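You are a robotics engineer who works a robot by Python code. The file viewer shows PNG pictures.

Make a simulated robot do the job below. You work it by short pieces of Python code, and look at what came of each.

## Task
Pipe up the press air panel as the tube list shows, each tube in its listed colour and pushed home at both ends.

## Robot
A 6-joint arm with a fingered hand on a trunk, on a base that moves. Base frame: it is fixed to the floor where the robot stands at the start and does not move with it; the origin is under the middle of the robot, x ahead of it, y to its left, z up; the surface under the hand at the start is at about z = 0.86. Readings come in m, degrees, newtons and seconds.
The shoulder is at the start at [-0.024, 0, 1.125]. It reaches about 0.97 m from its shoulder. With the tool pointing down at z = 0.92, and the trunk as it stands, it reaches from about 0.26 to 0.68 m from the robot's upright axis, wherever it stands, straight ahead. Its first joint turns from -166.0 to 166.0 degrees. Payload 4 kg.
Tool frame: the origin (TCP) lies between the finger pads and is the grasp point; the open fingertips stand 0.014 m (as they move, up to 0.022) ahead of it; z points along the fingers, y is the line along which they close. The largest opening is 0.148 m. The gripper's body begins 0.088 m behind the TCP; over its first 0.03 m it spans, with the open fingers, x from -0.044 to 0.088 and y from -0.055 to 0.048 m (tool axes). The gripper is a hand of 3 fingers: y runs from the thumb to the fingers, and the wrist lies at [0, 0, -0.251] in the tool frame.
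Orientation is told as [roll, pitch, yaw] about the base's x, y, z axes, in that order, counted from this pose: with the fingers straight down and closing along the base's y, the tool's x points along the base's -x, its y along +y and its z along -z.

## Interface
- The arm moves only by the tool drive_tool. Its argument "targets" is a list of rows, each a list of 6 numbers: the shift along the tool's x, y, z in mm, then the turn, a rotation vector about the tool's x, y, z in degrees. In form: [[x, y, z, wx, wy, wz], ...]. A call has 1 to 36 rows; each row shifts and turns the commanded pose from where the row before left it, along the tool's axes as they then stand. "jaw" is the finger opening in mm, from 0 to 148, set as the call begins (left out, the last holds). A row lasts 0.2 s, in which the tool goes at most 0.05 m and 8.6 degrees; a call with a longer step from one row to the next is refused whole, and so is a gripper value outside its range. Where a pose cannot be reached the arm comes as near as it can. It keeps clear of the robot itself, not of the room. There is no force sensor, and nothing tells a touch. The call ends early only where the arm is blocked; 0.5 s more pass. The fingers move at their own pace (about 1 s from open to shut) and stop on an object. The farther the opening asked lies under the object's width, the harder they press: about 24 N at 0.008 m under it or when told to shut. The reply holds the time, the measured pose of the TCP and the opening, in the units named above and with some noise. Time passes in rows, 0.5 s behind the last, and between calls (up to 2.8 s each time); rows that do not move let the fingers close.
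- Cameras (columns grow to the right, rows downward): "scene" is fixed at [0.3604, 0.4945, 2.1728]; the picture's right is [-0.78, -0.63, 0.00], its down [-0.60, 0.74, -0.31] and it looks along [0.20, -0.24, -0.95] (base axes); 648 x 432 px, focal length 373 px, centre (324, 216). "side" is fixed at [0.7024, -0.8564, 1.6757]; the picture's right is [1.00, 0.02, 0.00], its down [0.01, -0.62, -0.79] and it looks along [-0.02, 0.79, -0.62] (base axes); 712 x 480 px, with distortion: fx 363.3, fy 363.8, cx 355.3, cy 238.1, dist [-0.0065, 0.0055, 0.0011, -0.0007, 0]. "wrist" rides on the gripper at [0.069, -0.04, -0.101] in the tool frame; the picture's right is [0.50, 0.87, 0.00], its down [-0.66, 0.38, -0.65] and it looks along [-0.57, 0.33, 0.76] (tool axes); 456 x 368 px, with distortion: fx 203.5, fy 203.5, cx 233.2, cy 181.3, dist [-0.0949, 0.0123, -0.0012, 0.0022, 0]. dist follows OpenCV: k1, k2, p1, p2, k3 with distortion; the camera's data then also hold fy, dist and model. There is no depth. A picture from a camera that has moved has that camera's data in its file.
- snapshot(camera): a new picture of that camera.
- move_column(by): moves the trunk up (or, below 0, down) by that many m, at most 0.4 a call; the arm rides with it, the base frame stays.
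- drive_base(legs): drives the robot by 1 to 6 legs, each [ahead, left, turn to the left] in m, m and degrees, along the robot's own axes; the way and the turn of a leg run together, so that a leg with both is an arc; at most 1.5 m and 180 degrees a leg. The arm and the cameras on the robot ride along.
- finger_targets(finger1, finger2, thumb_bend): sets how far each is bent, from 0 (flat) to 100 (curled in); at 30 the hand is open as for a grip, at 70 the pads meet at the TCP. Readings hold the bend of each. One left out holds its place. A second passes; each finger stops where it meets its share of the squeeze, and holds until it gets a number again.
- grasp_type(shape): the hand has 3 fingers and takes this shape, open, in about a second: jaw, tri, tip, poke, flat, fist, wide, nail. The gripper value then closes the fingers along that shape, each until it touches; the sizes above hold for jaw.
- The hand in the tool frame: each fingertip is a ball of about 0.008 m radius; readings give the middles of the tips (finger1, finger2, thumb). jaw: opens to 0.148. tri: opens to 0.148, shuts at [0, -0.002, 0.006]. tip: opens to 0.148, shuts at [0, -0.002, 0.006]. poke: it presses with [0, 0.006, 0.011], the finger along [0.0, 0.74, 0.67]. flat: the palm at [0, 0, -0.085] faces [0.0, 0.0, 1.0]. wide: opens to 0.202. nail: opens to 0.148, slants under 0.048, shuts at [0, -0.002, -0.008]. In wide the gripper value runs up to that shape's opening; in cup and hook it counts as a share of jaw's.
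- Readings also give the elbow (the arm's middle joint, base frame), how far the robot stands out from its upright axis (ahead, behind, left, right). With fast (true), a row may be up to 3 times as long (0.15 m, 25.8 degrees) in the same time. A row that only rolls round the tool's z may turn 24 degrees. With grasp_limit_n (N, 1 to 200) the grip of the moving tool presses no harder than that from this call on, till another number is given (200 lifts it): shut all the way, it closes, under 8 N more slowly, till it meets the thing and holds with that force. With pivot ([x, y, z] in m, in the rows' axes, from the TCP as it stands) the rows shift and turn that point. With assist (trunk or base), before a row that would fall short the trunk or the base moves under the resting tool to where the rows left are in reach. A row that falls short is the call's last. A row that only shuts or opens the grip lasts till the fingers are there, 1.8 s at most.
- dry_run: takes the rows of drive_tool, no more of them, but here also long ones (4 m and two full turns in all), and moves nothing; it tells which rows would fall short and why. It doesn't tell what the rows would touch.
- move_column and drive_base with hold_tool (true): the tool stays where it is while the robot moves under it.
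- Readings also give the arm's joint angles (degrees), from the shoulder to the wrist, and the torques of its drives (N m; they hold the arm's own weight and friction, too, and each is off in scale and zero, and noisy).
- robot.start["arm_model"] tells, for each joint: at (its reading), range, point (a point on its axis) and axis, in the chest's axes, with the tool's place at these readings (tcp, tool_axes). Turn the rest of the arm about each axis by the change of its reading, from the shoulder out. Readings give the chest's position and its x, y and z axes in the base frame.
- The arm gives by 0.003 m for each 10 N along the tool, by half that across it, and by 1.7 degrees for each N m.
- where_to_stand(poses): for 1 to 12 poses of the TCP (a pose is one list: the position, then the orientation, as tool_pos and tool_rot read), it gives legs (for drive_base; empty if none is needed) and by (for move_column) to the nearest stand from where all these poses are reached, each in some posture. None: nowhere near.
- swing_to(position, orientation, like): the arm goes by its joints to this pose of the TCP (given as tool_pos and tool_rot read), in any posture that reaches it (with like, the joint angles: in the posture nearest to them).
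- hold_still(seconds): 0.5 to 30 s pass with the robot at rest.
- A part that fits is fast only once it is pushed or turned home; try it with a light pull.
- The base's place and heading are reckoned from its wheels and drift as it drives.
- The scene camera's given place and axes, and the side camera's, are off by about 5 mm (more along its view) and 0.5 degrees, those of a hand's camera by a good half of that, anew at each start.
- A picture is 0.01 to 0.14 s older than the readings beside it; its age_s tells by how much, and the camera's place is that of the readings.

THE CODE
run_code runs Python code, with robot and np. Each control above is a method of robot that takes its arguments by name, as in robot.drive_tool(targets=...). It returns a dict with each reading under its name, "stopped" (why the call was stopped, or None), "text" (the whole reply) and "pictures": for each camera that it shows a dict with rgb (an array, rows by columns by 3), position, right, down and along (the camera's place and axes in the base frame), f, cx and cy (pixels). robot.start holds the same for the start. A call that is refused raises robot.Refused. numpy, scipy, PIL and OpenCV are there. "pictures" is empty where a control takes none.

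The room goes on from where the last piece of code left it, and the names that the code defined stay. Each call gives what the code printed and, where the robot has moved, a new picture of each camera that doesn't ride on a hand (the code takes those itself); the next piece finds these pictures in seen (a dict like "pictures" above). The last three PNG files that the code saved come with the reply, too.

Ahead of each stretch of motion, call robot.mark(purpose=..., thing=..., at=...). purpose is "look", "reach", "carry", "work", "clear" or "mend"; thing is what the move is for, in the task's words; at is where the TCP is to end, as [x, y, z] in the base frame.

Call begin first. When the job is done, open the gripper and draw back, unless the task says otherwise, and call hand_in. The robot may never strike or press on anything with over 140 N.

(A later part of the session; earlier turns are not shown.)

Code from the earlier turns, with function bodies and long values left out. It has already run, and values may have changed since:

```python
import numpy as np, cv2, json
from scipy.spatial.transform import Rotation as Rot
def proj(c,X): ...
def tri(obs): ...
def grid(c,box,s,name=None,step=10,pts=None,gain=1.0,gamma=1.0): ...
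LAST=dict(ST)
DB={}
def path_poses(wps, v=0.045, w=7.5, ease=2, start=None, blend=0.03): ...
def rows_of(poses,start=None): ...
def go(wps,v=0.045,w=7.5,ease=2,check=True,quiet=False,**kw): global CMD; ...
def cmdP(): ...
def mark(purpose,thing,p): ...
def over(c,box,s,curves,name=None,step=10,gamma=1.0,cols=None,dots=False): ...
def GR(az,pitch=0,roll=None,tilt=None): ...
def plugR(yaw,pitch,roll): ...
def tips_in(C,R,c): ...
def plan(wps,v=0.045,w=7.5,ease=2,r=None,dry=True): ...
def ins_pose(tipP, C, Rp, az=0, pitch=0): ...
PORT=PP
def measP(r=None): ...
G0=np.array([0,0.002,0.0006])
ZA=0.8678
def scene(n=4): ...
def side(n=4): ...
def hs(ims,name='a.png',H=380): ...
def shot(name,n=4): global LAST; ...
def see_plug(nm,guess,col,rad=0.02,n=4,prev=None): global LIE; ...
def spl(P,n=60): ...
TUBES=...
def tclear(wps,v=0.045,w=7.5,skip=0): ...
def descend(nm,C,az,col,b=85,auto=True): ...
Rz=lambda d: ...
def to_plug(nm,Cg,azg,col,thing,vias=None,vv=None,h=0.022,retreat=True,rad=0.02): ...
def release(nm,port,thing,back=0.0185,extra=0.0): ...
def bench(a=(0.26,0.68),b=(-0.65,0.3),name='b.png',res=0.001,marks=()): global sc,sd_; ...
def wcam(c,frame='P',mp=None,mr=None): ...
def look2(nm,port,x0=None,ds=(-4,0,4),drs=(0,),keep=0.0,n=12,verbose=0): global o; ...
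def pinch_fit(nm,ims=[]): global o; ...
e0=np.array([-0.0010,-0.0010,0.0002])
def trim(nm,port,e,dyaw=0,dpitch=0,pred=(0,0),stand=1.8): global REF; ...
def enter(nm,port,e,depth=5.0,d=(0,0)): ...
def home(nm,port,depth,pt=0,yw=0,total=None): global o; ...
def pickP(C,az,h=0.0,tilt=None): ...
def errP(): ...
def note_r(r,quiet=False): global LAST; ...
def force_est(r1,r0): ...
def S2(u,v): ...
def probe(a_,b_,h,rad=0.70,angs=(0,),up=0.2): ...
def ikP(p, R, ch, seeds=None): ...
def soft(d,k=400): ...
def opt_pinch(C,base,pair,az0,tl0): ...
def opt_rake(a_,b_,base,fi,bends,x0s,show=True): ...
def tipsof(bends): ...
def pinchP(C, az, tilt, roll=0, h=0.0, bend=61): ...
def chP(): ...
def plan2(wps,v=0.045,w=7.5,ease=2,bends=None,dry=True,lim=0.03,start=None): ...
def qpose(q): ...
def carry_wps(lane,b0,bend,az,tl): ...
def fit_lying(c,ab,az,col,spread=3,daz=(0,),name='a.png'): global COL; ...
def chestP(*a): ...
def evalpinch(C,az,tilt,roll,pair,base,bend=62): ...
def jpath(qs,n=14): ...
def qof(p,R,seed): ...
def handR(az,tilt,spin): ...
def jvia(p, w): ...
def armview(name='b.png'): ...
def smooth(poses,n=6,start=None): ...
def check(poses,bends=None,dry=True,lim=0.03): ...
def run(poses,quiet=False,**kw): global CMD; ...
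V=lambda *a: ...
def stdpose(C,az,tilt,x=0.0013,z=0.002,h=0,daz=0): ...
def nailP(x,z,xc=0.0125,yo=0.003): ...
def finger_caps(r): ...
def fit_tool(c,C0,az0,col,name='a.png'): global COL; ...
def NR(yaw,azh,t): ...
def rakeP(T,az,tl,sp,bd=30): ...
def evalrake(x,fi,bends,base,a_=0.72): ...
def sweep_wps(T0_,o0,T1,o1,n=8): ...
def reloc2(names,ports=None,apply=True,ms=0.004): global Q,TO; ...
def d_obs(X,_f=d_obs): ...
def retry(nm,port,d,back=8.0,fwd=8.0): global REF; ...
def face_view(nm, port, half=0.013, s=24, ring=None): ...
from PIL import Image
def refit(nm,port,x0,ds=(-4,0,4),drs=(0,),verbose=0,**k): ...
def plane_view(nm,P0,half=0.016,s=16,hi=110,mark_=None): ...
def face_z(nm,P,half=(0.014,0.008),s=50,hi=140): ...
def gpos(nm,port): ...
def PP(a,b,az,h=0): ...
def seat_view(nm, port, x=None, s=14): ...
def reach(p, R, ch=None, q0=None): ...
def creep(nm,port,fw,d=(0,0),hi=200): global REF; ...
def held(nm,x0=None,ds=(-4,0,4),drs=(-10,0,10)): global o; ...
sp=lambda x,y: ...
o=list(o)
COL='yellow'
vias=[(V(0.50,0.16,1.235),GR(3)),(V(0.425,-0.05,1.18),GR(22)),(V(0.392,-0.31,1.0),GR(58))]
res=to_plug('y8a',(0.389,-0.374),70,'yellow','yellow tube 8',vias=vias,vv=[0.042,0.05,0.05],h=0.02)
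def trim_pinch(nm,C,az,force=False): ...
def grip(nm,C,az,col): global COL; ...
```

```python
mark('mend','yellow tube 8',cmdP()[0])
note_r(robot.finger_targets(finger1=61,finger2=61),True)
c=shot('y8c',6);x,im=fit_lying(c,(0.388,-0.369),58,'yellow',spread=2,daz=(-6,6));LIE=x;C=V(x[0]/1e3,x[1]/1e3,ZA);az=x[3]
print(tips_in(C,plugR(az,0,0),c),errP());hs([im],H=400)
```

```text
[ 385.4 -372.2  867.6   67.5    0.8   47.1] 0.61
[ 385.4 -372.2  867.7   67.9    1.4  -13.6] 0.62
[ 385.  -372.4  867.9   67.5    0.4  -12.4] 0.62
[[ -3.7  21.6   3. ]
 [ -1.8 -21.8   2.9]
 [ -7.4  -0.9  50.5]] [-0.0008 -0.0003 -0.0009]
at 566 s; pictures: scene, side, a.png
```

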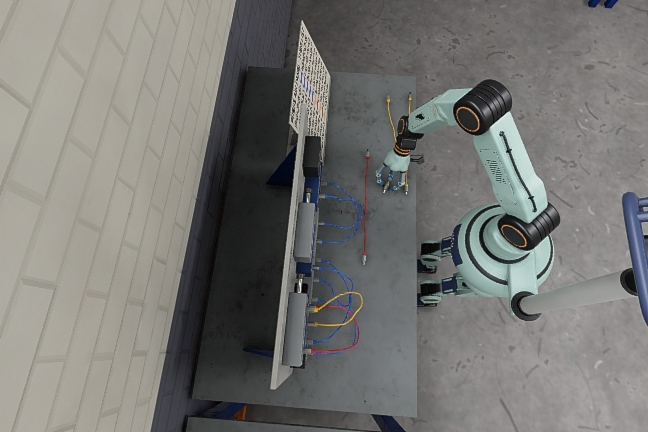

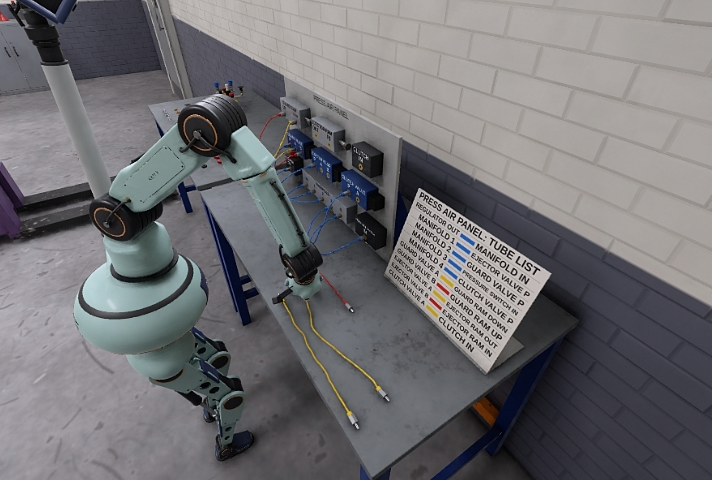

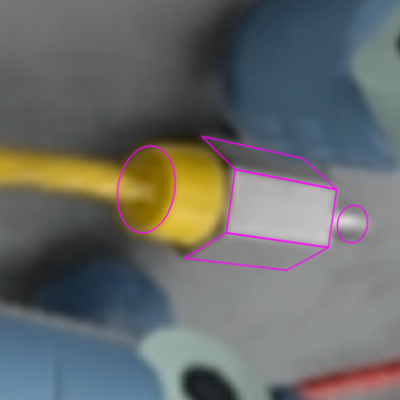

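```python
def place(nm,C,az,col,tgt=(0.8,0,3.6),turn=True):
    tp=tips_in(C,plugR(az,0,0),{'r':LAST})[:2].mean(0);p,R=cmdP();Rt=pickP(C,az)[1] if turn else R
    g=p+R@np.mean(LAST['fingertips'][:2],0);d=plugR(az,0,0)@(V(*tgt)-tp)*1e-3*[.92,.92,1]
    go([(g+d+Rt@R.T@(p-g),Rt)],v=0.006,w=5,ease=1,quiet=True)
    C,az,im=see_plug(nm,C[:2]-0.004*np.array([np.cos(np.radians(az)),np.sin(np.radians(az))]),col,prev=LIE)
    tp=tips_in(C,plugR(az,0,0),{'r':LAST})[:2].mean(0);print(tp)
    if -0.3<tp[0]<1.7 and abs(tp[1])<1.8 and 3.1<tp[2]<4.8:return pinch_fit(nm,[im])
    hs([im],H=300);return C,az
print(place('y8d',C,az,'yellow'))
```

```text
y8d lie [ 385.7 -372.2  867.5   67.6    0.6   46.2] cost 0.53 tips [[0.3, 22.1, 2.7], [1.3, -20.5, 2.3]] err [-0.9 -0.3 -1.8]
[0.8 0.8 2.5]
(array([ 0.3854, -0.3724,  0.8678]), np.float64(67.56067681420609))
at 567 s; pictures: scene, side, a.png
```

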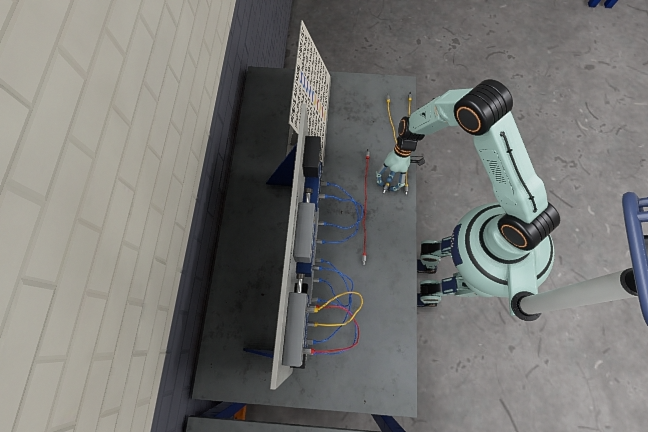

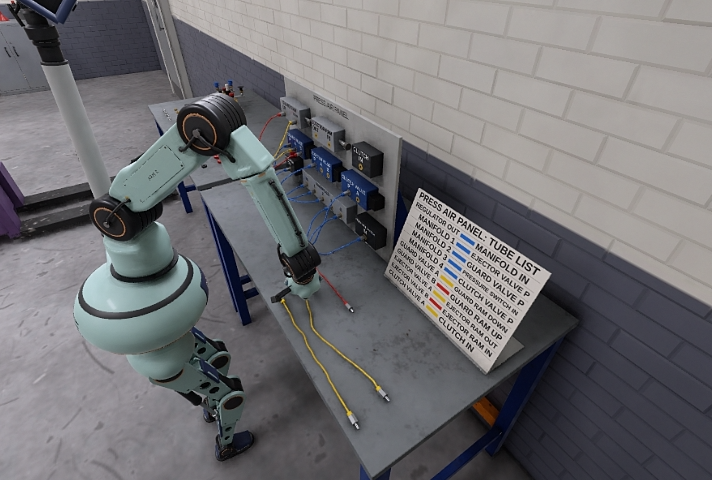

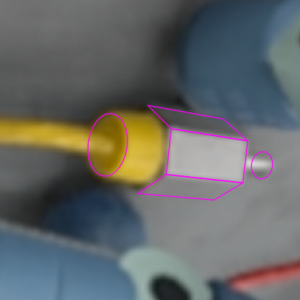

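```python
C=V(0.3855,-0.3723,ZA);az=67.6
print(place('y8e',C,az,'yellow',tgt=(1.1,0,3.4),turn=False))
```

```text
y8e lie [ 385.6 -372.4  867.4   67.9    0.7   47.5] cost 0.56 tips [[1.9, 20.6, 3.9], [2.7, -22.0, 3.5]] err [-0.1  0.2 -1.5]
[ 2.3 -0.7  3.7]
(array([ 0.3851, -0.3727,  0.8678]), np.float64(67.87276011260154))
at 567 s; pictures: scene, side, a.png
```

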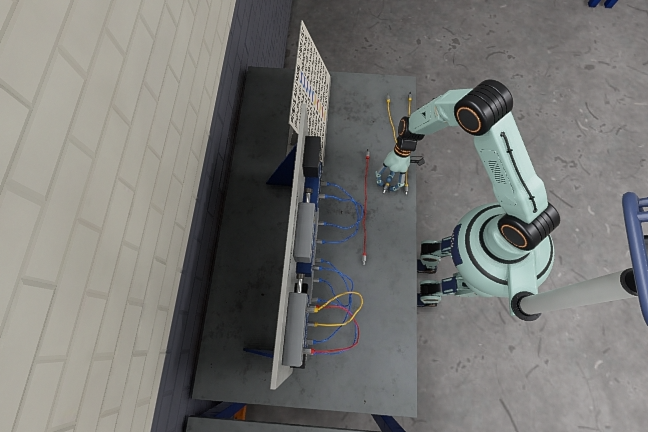

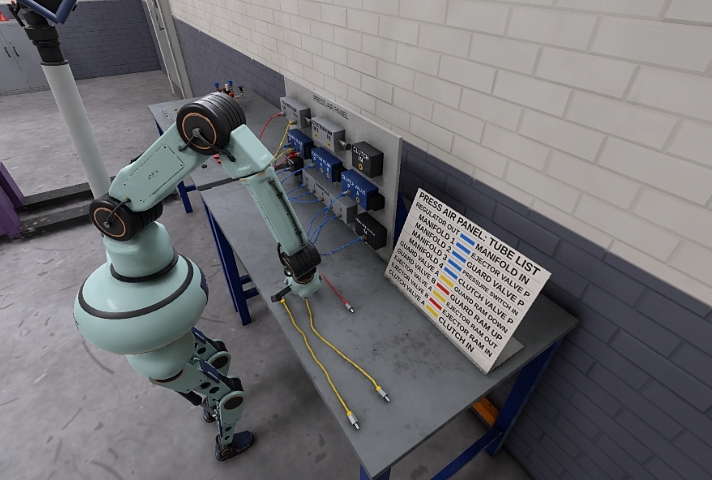

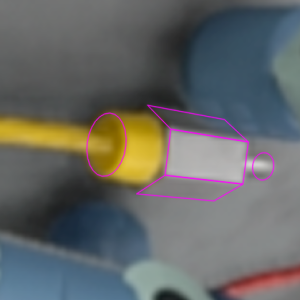

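```python
print(pinch_fit('y8e',[]))
```

```text
pinch [[11.1, 2.3, -0.4], [-9.5, 1.5, 0.9]] [71.0, 71.0, 100.0] dz -1.5
  0.825 [ 6.2  0.8 -4.5 -1.2  5.9 60.9]
  0.840 [ 6.3  0.8 -4.5 -0.5  6.4 62.1]
  1.114 [ 6.4  0.3 -4.3 -3.1  7.8 31.1]
pinch at [-6.  -0.1  5.4] [ 6.3  0.8 -4.5 -0.9  6.1 61.5]
True
at 569 s; pictures: scene, side, a.png
```

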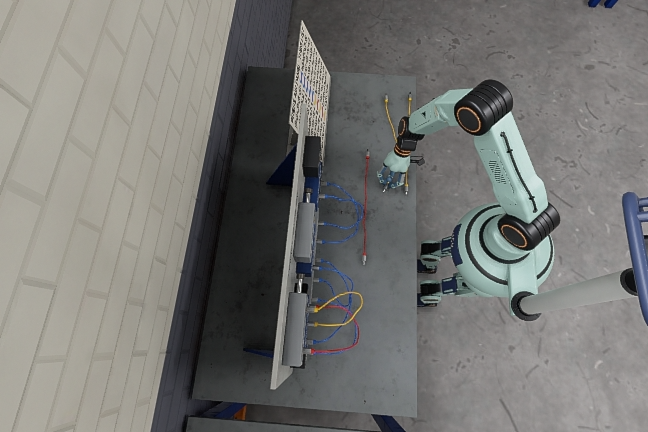

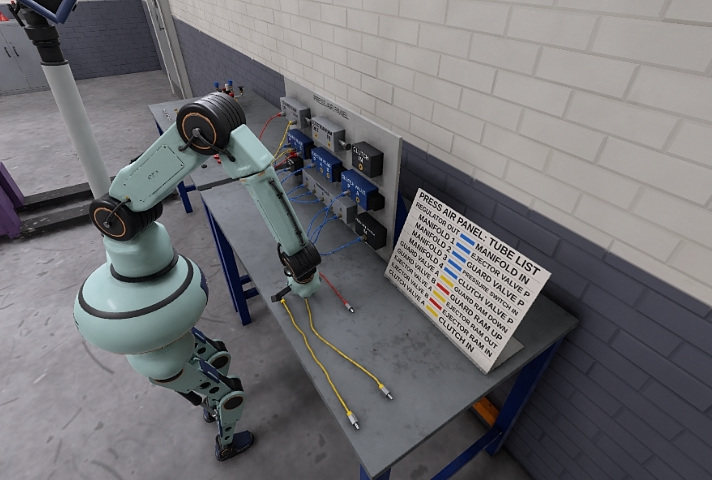

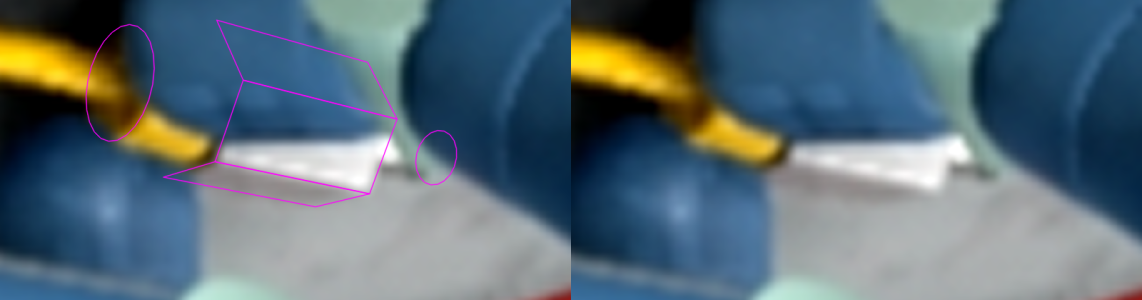

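```python
p,R=cmdP()
for end in [(V(0.41,0.195,1.282),GR(22)),(V(0.42,0.19,1.28),GR(12))]:
    wps=[(p+[0.002,0.006,0.018],R),(V(0.395,-0.25,1.01),GR(58)),(V(0.405,-0.02,1.17),GR(42)),(end[0]-[0,0.06,0.018],Rz(5)@end[1]),end];v=[0.014,0.04,0.048,0.045,0.025]
    poses=smooth(path_poses(wps,v,7.5,1),4);print(len(poses));qs,es=check(poses);tclear(wps,v)
    ok=es.max()<1e-3 and 'every row' in robot.dry_run(targets=rows_of(poses))['text']
    if ok:break
if ok:
    mark('carry','yellow tube 8 to EJECTOR VALVE A',PORT['EV_A']+[-0.047,0,0.003]);run(poses);held('y8f',x0=o[1]+[0.8,0,0.3,0,7,0],drs=(0,));cw=wcam(DB['y8f']);sd_=side(2)
    Image.fromarray(np.hstack([grid(sd_,(200,80,300,220),5,None,0),cv2.resize(DB['y8f']['rgb'],None,fx=2,fy=2,interpolation=cv2.INTER_CUBIC)[:700]])).save('b.png')
```

```text
23
n 23 maxerr 0.0 qmin [ -51.  -12.    0.   95.  -17.   37. -150.] qmax [ 45.  41.   0. 135.  45.  58.  34.] dq [ 8.  6.  0.  6.  9.  4. 18.]
{'fing-table': (3, 0)} q end [-51.   3.   0.  95. -17.  58.  34.]
every row is in reach
tubes {} of 21
t 573.5 stop None P [0.4084 0.1953 1.2817] err [-1.6  0.3 -0.3] q [-51.4, 2.6, 0.0, 95.1, -17.3, 58.2, 34.4]
  1.182 [ 7.9  0.1 -4.7 -4.9 10.9 61.1]
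  1.198 [ 7.7  0.2 -4.6 -4.3 11.3 60.8]
  1.202 [ 7.2  0.6 -4.1 -4.5 11.3 61. ]
pinch at [-6.1 -0.3  5.4] [ 7.6  0.3 -4.4 -4.6 11.2 60.9] [[10.5, 3.2, 1.3], [-9.5, 1.5, 0.9]]
at 576 s; pictures: scene, side, a.png, b.png
```

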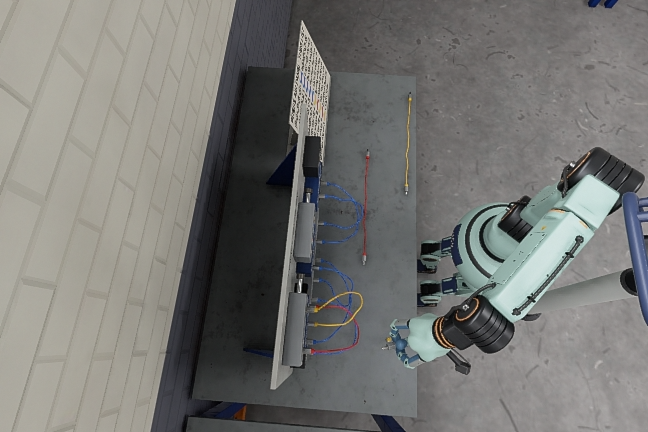

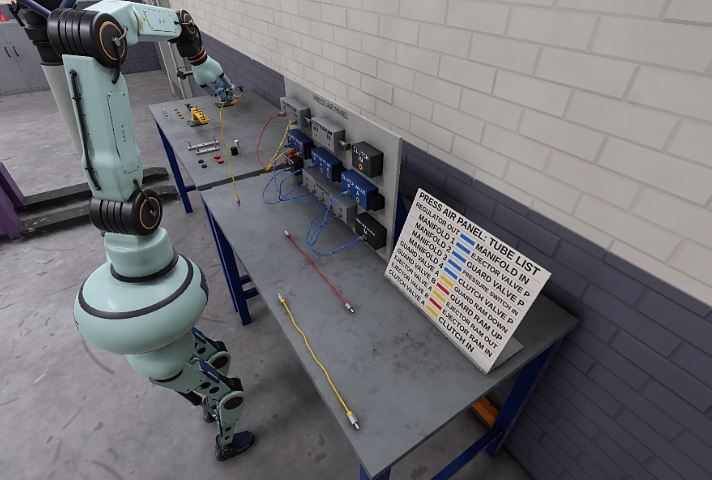

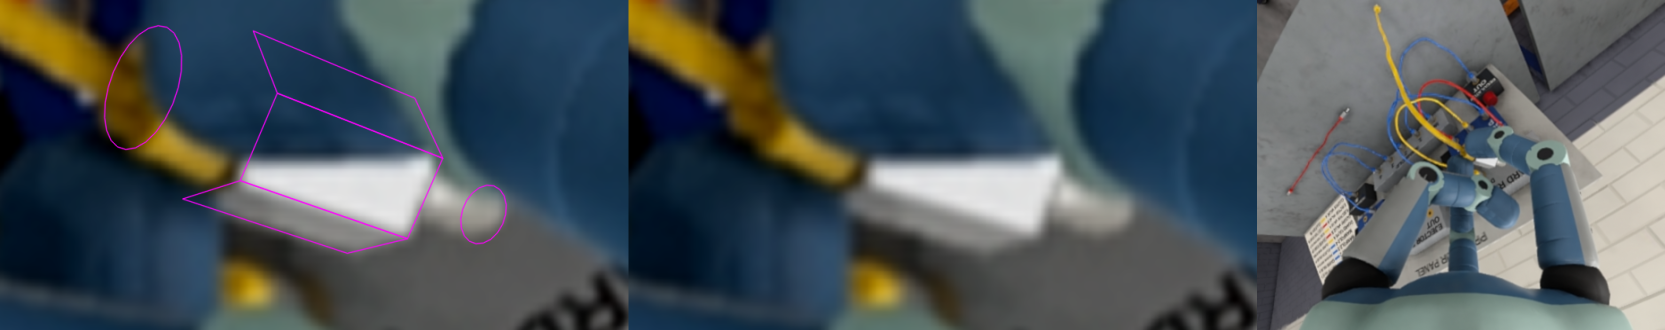

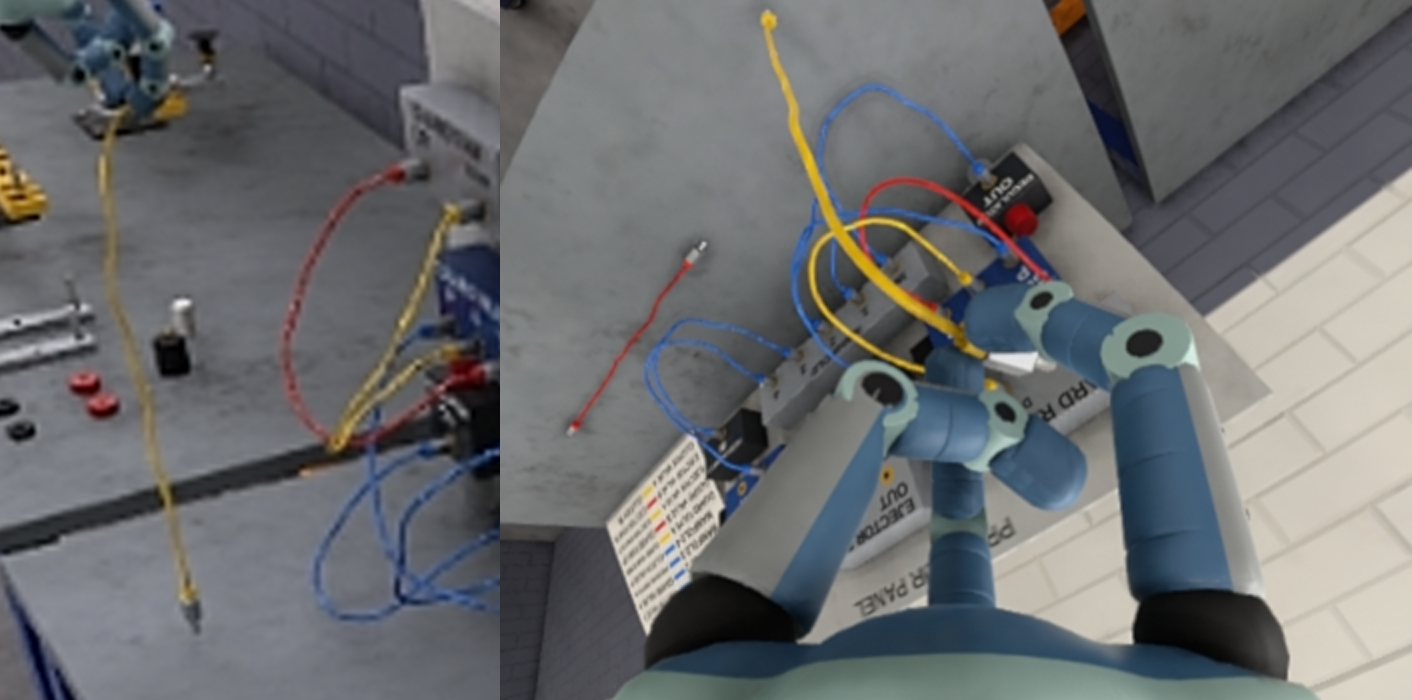

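```python
print(tri([(cw,(134,9.5)),(sd_,(237.6,198.6))]))
x=np.array(o[1]);x[3]=-2;x[4]=14;B=GR(0).T;Cn,Rn=G0+B@x[:3]*1e-3,B@plugR(*x[3:6])
pi_,Ri=ins_pose(PORT['EV_A']-[0.012,0,0],Cn,Rn,pitch=4)
wps=[(V(0.408,0.185,1.268),GR(20)),(V(0.398,0.11,1.24),GR(16)),(V(0.405,-0.01,1.175),GR(10,-3)),(V(0.465,-0.09,1.105),GR(4,-7)),(pi_-e0-[0.026,0.012,-0.002],Ri),(pi_-e0,Ri)];v=[0.012,0.03,0.038,0.038,0.03,0.012]
tclear(wps,v)
if plan(wps,v):
    go(wps,v);e,yw,pt,i2=look2('eaa','EV_A',x0=x,ds=(-4,0,4),drs=(-10,0,10),verbose=4);REF=LAST;hs([i2],H=380)
```

```text
(array([0.3735, 0.1837, 0.9041]), [array([0.2, 0.3]), array([-0.1,  0. ])])
tubes {'t2': (24, 18, 'finger')} of 19
n 19 maxerr 0.0 qmin [-51. -11.   0.  95. -19.  33.  10.] qmax [-11.  22.   0. 126.  -5.  58.  37.] dq [6. 5. 0. 5. 2. 3. 5.]
clear mm: {'finger-mid': (29, 18)}
t 580.5 stop None P [ 0.579  -0.0511  1.0661] err [-0.  -0.6  0.4] q [-12.9, 21.6, 0.0, 101.3, -5.4, 38.3, 13.8]
  0.537 [ 8.9 -0.4 -4.8 -6.9 12.4 64.3]
  0.537 [ 8.7 -0.2 -4.6 -6.7 12.8 63.9]
  0.540 [ 8.7 -0.2 -4.6 -6.7 12.7 64.2]
  0.553 [ 8.4 -0.  -4.3 -7.1 12.8 63.6]
eaa 0.54 [ 8.5 -0.1 -4.5 -6.7 12.8 64. ] sp 3.0 pinch [-7.1 -0.4  6.1] ring [ 0.7 -1.3] 71/66 | tip-ring [-9.1 -3.4 -0.1] u -2.5 v 2.3 yaw -4.6 pitch 2.8 | tips [[10.0, 2.8, 0.8], [-9.5, 1.5, 0.9]] err [-0.1 -0.6 -0.4]
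at 581 s; pictures: scene, side, a.png
```

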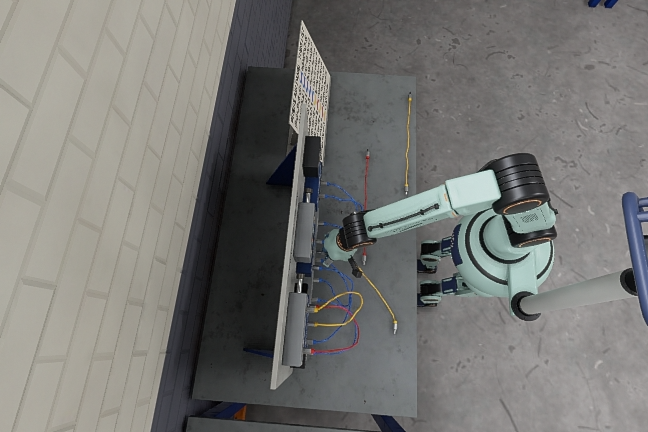

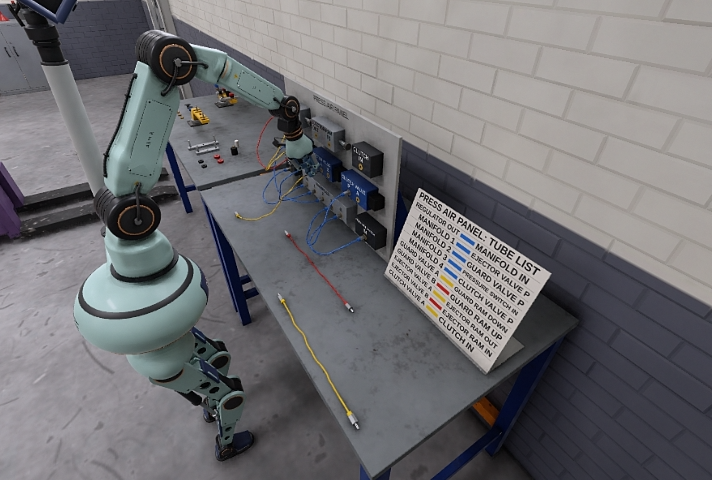

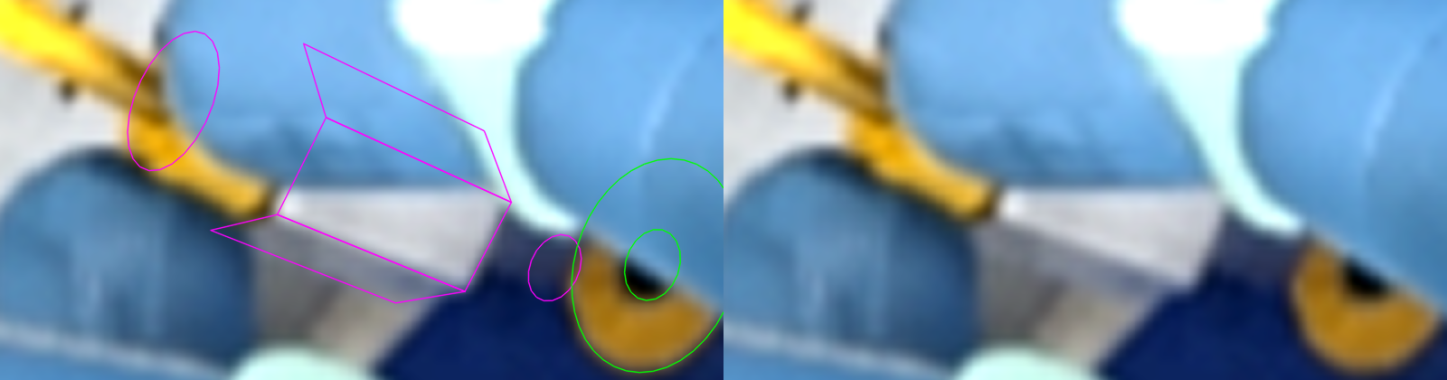

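```python
mark('work','yellow tube 8 into EJECTOR VALVE A',cmdP()[0]+[0.025,0,0])
e,yw,pt,i1=trim('eab','EV_A',e,3.5,0,pred=(0.0,-0.1),stand=2.8)
Pr=gpos('eab','EV_A');J,I=face_z('eab',Pr,hi=200);hs([i1,J],H=300)
```

```text
eab 0.53 [ 8.4 -0.1 -4.3 -5.8 12.9 63.3] sp 0.8 pinch [-7.  -0.4  6. ] ring [ 0.2 -0.1] 104/47 | tip-ring [-1.1 -0.3 -1.2] u -1.0 v -0.6 yaw -0.7 pitch 2.9 | tips [[10.0, 2.8, 0.8], [-9.5, 1.5, 0.9]] err [ 0.5 -1.3  0. ]
  G-ring [-42.4  -0.3   2.8] u 1.8 v 2.1 TCP [ 586.86  -51.34 1065.29]
at 582 s; pictures: scene, side, a.png
```

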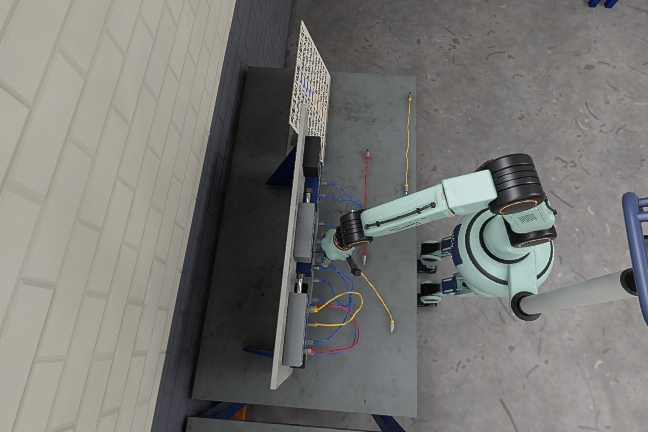

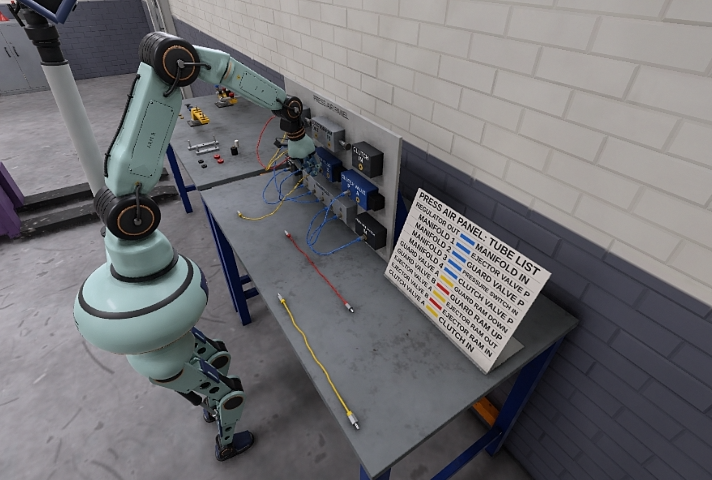

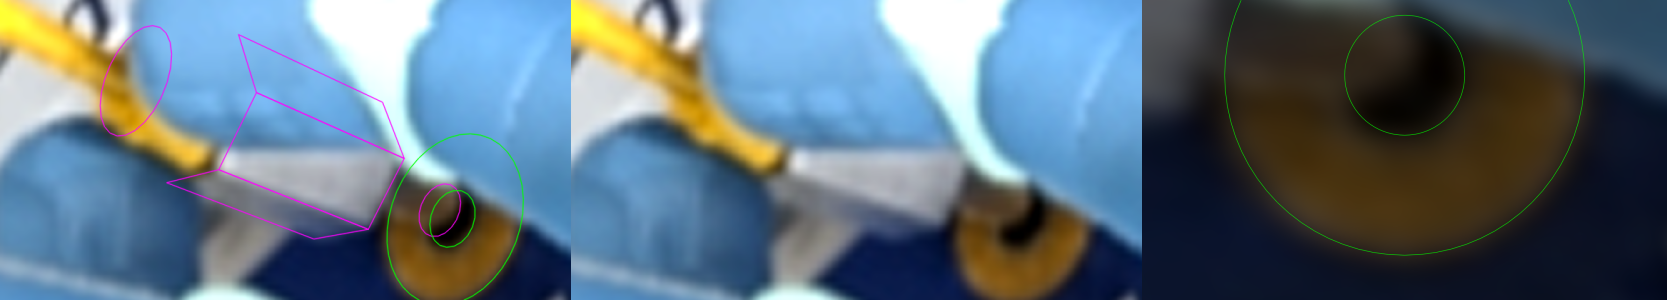

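```python
e=creep('eac','EV_A',0.7,(-0.15,1.0))
```

```text
F [-0.4  0.2  0.7]
eac 0.55 [ 8.4 -0.1 -4.3 -4.8 13.  63.6] sp 1.0 pinch [-7.  -0.3  5.9] ring [-0.3 -0.2] 102/46 | tip-ring [-1.7  0.5  0. ] u 0.4 v -0.4 yaw 0.2 pitch 2.9 | tips [[10.0, 2.8, 0.8], [-9.5, 1.5, 0.9]] err [-0.7 -1.4 -0.1]
  G-ring [-43.    0.1   3.8] u 2.7 v 2.6 TCP [ 586.31  -51.56 1066.24]
at 582 s; pictures: scene, side, a.png
```

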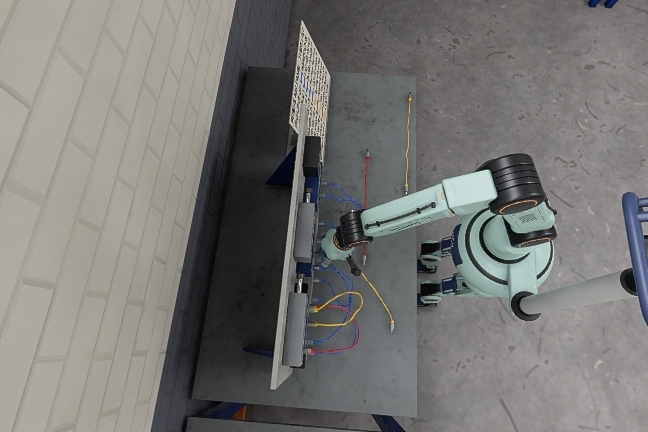

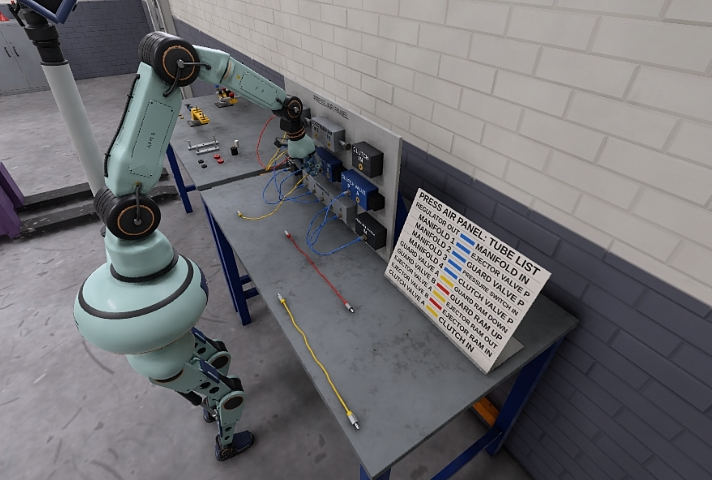

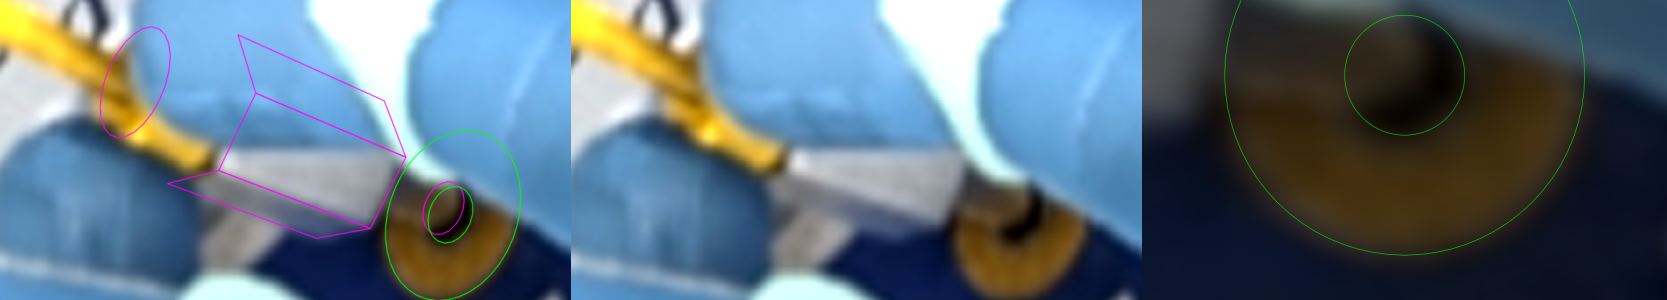

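```python
e=creep('ead','EV_A',1.6,(-0.65,0.15))
```

```text
F [-0.   0.   0.6]
ead 0.54 [ 8.4 -0.1 -4.3 -5.7 12.6 63.8] sp 0.8 pinch [-7.  -0.3  5.8] ring [-0.3  0.1] 97/42 | tip-ring [ 0.9 -0.1  0.6] u 0.3 v 0.5 yaw -0.2 pitch 2.7 | tips [[10.0, 2.8, 0.8], [-9.5, 1.5, 0.9]] err [ 0.3 -1.1  0.8]
  G-ring [-40.4  -0.4   4.5] u 2.9 v 3.4 TCP [ 588.92  -51.95 1067.23]
at 584 s; pictures: scene, side, a.png
```

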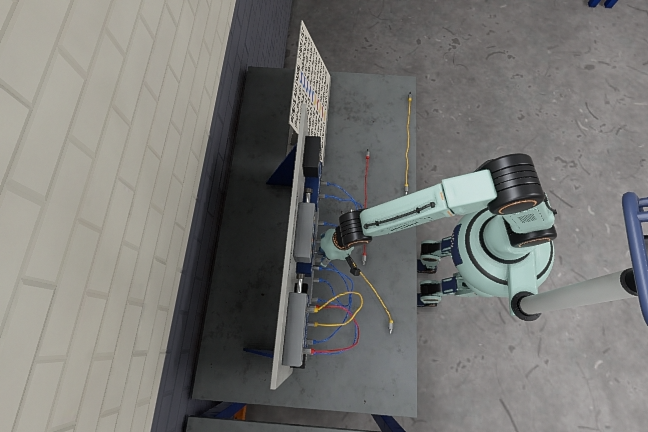

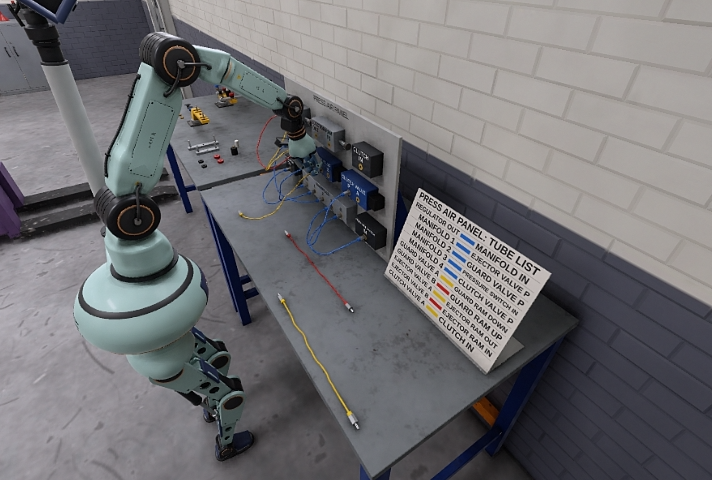

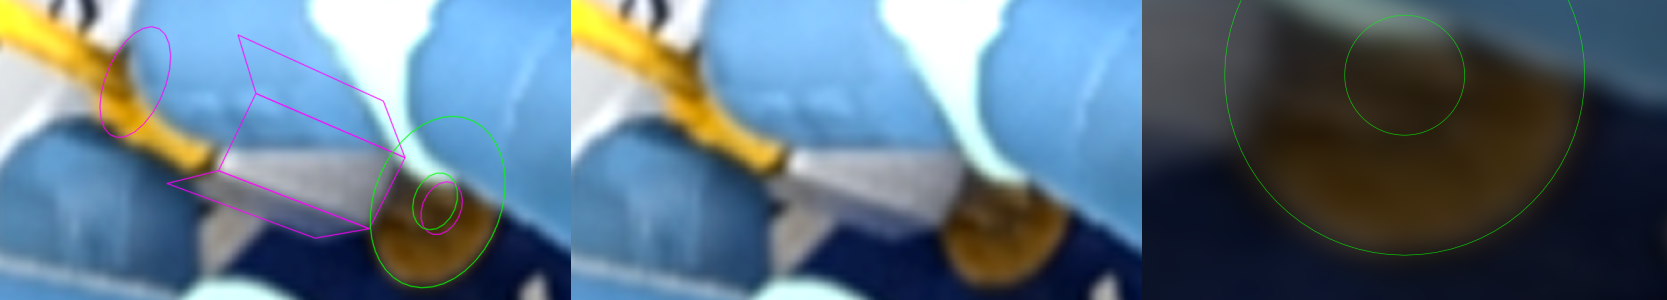

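```python
e,yw,pt,i1=enter('eae','EV_A',e,depth=4.0,d=(0,-0.35));hs([i1],H=330);F=force_est(LAST,REF);gpos('eae','EV_A')
if e[0]>2.8 and F[0]<5.5:
    d=home('eaf','EV_A',e[0],pt=2.5,total=(26.8-e[0])*1e-3);print(d)
```

```text
F [2.2 0.1 0.5]
eae 0.53 [ 8.1 -0.2 -4.4 -6.7 13.2 64.6] sp 1.0 pinch [-6.7 -0.3  6. ] ring [ 0.5 -0.5] 90/38 | tip-ring [ 3.6 -0.9 -0.3] u -0.9 v 0.5 yaw -1.3 pitch 3.1 | tips [[10.0, 2.8, 0.8], [-9.5, 1.5, 0.9]] err [-0.9 -0.3 -0.5]
  G-ring [-37.4  -0.3   3.4] u 2.2 v 2.7 TCP [ 591.87  -51.17 1065.58]
F [13.2 -0.3  0.6] lean 3.0
eaf fit 0.90 [-0.1  1.2 -5.4 -7.4  5.  79.5] pinch [-5.1 -1.4  5.5] ring [-0.7  0.6] | tip-port [13.2 -0.9 -0.1] yaw -2.1 pitch -1.8 tips [[10.5, -1.9, -0.6], [-9.7, -5.0, -2.4]] err [-6.1 -1.   1.5]
13.20506995237325
at 587 s; pictures: scene, side, a.png
```

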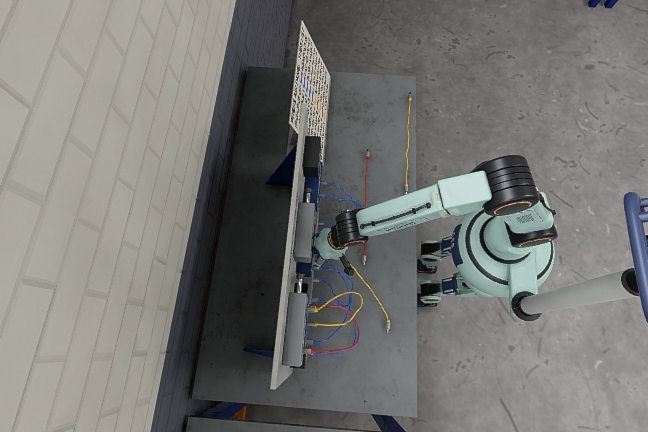

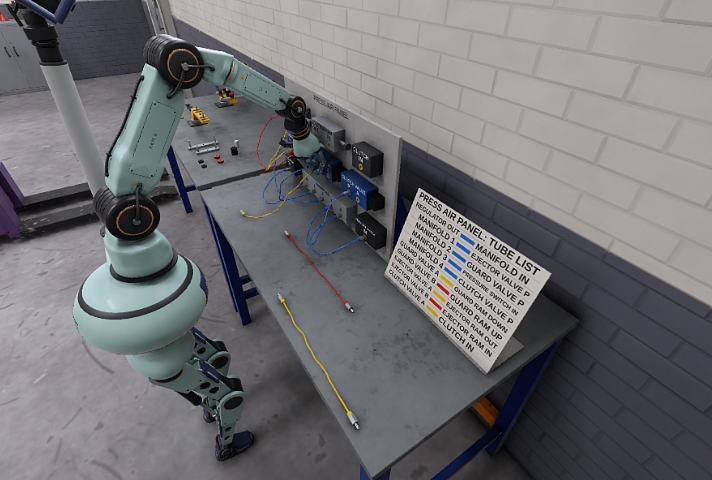

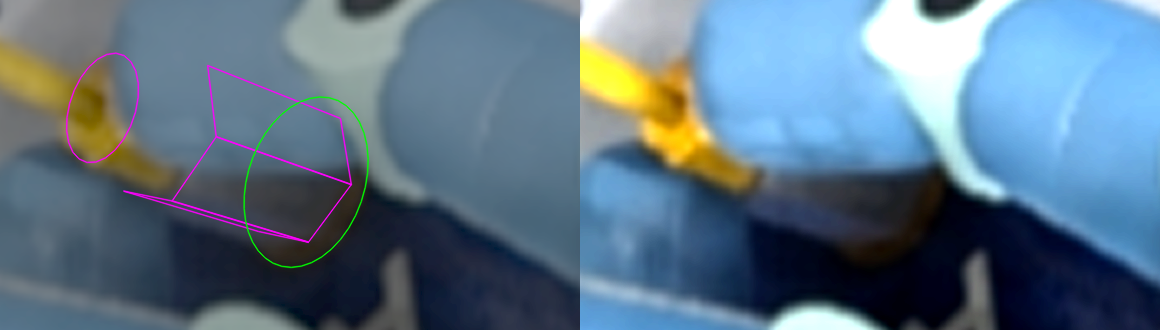

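```python
o=list(o);o[1]=np.array([-0.5,0.3,-5.2,-4.5,6.5,64.])
print(release('eag','EV_A','yellow tube 8 at EJECTOR VALVE A',back=0.0195,extra=0.002))
def crops(names,name='c.png',box=(212,150,292,200)):
    ims=[]
    for n in names:
        I=grid(DB[n],box,7,None,0).astype(np.float32);I=np.ascontiguousarray(np.clip(255*(I/np.percentile(I,95))**0.7,0,255).astype(np.uint8));cv2.putText(I,n,(5,25),0,0.7,(255,255,0),2);ims.append(I)
    Image.fromarray(np.hstack(ims)).save(name)
if 'eags' in DB:crops(['eags','gags','gbgs'])
bench(a=(0.26,0.68),b=(-0.6,0.3),res=0.0007)
```

```text
F [14.2  0.6  1.5]
F [-3.7  0.5  0.4]
eag fit 0.58 [ 9.7 -0.3 -4.1 -8.4  6.  61.2] pinch [-6.8 -0.6  5.6] ring [0.1 0.8] | tip-port [13.2 -0.8  0.4] yaw -3.0 pitch -0.7 tips [[10.0, 6.1, 1.0], [-9.9, 2.6, 0.9]] err [1.4 0.2 1. ]
EV_A seat: cost 0.61 gap 0.3 mm ring [-0.6 -0. ] roll,yaw,pitch [ 4.2 -0.8  1.6]
True
at 589 s; pictures: scene, side, a.png, c.png, b.png
```

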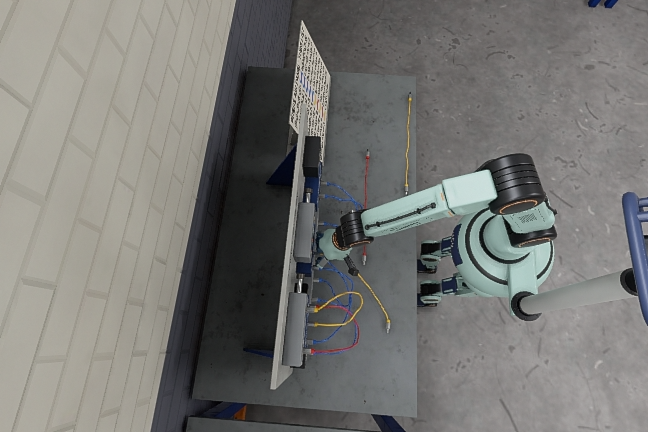

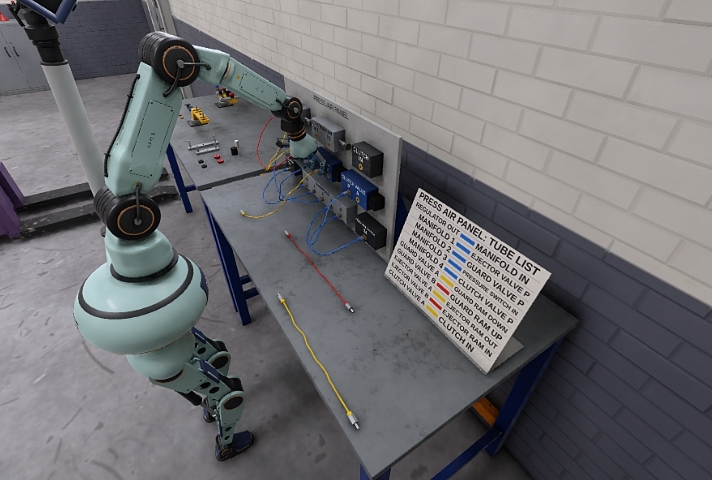

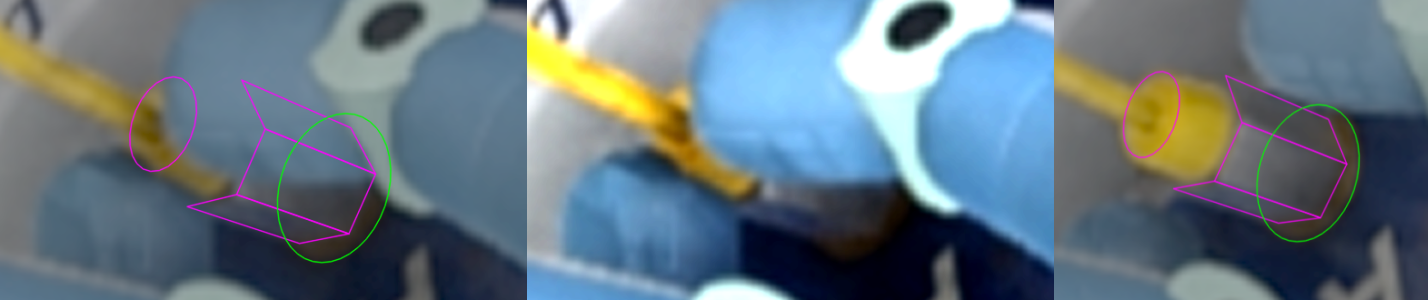

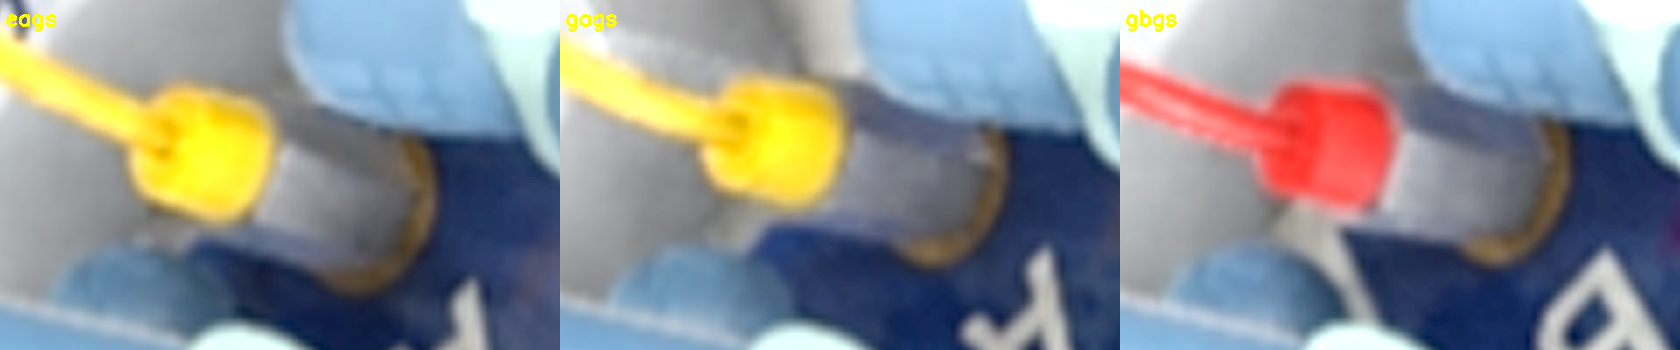

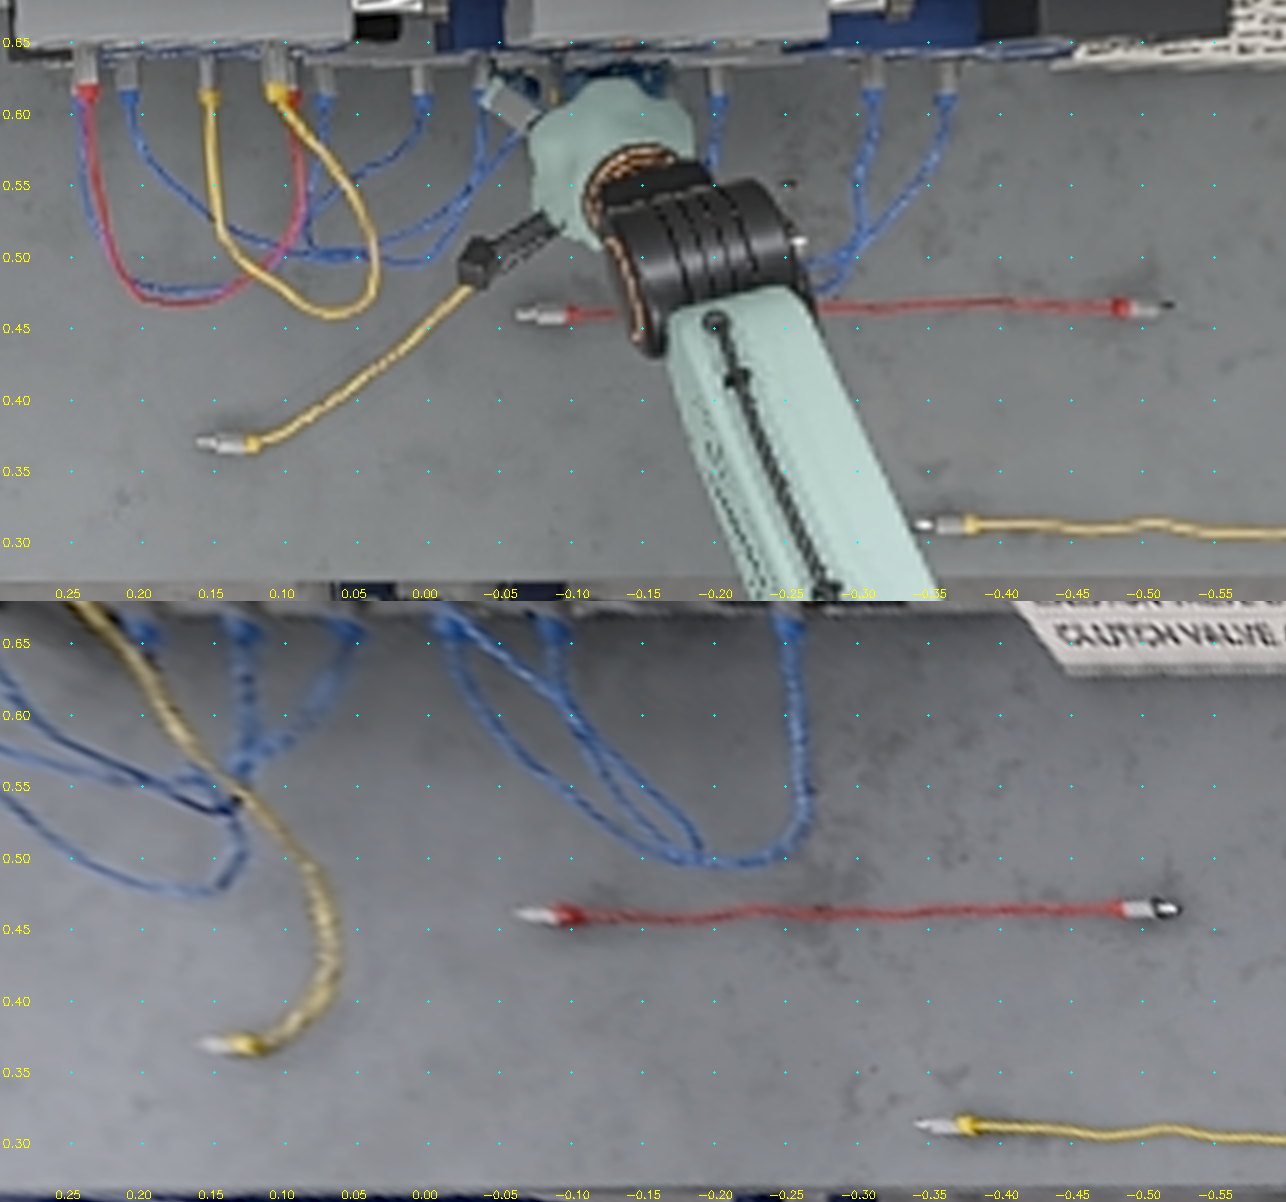

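```python
sc=scene();sd_=side()
TUBES['y8']=spl([[0.603,-0.051,1.062],[0.56,-0.047,1.043],[0.51,-0.028,0.99],[0.465,0.005,0.93],[0.42,0.05,0.89],[0.385,0.09,0.872],[0.369,0.119,0.868]])
Image.fromarray(np.hstack([over(sd_,(230,130,380,280),5,[proj(sd_,T) for T in TUBES.values()],None,0),over(sc,(300,150,410,360),750/210,[proj(sc,T) for T in TUBES.values()],None,0)[:750]])).save('a.png')
p,R=cmdP()
for Cg,azg,vias in((V(0.46,-0.095,ZA),90,[(V(0.50,-0.075,1.10),GR(20)),(V(0.43,-0.10,1.02),GR(70))]),(V(0.465,-0.49,ZA),-90,[(V(0.50,-0.15,1.11),GR(-20)),(V(0.46,-0.42,1.0),GR(-75))])):
    ph,Rh=pickP(Cg,azg,0.02);wps=[(p+[-0.016,0,0.024],R)]+vias+[(ph+[0,0,0.02],Rh),(ph,Rh),pickP(Cg,azg)];v=[0.018,0.045,0.045,0.045,0.022,0.01]
    tclear(wps,v,skip=2);print(plan(wps,v,dry=False))
```

```text
tubes {'y8': (30, 2, 'finger'), 't5': (4, 17, 'hand'), 't4': (25, 17, 'finger')} of 18
n 18 maxerr 0.0 qmin [ -12.    5.    0.  101.   -5.   24. -144.] qmax [  7.  39.   0. 130.  51.  36.   9.] dq [ 3.  8.  0. 10. 11.  6. 19.]
clear mm: {'finger-mid': (10, 0), 'finger-top': (30, 0), 'hand-top': (20, 0), 'finger-table': (4, 17)}
True
tubes {'y8': (24, 2, 'finger'), 't5': (24, 8, 'finger')} of 20
n 20 maxerr 0.0 qmin [-12.   4.   0. 100. -56.  25.   9.] qmax [ 25.  43.   0. 125.  -5.  36. 115.] dq [ 4.  6.  0.  6.  6.  3. 10.]
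clear mm: {'finger-mid': (10, 0), 'finger-top': (30, 0), 'hand-top': (20, 0), 'finger-table': (4, 19)}
True
at 589 s; pictures: a.png
```

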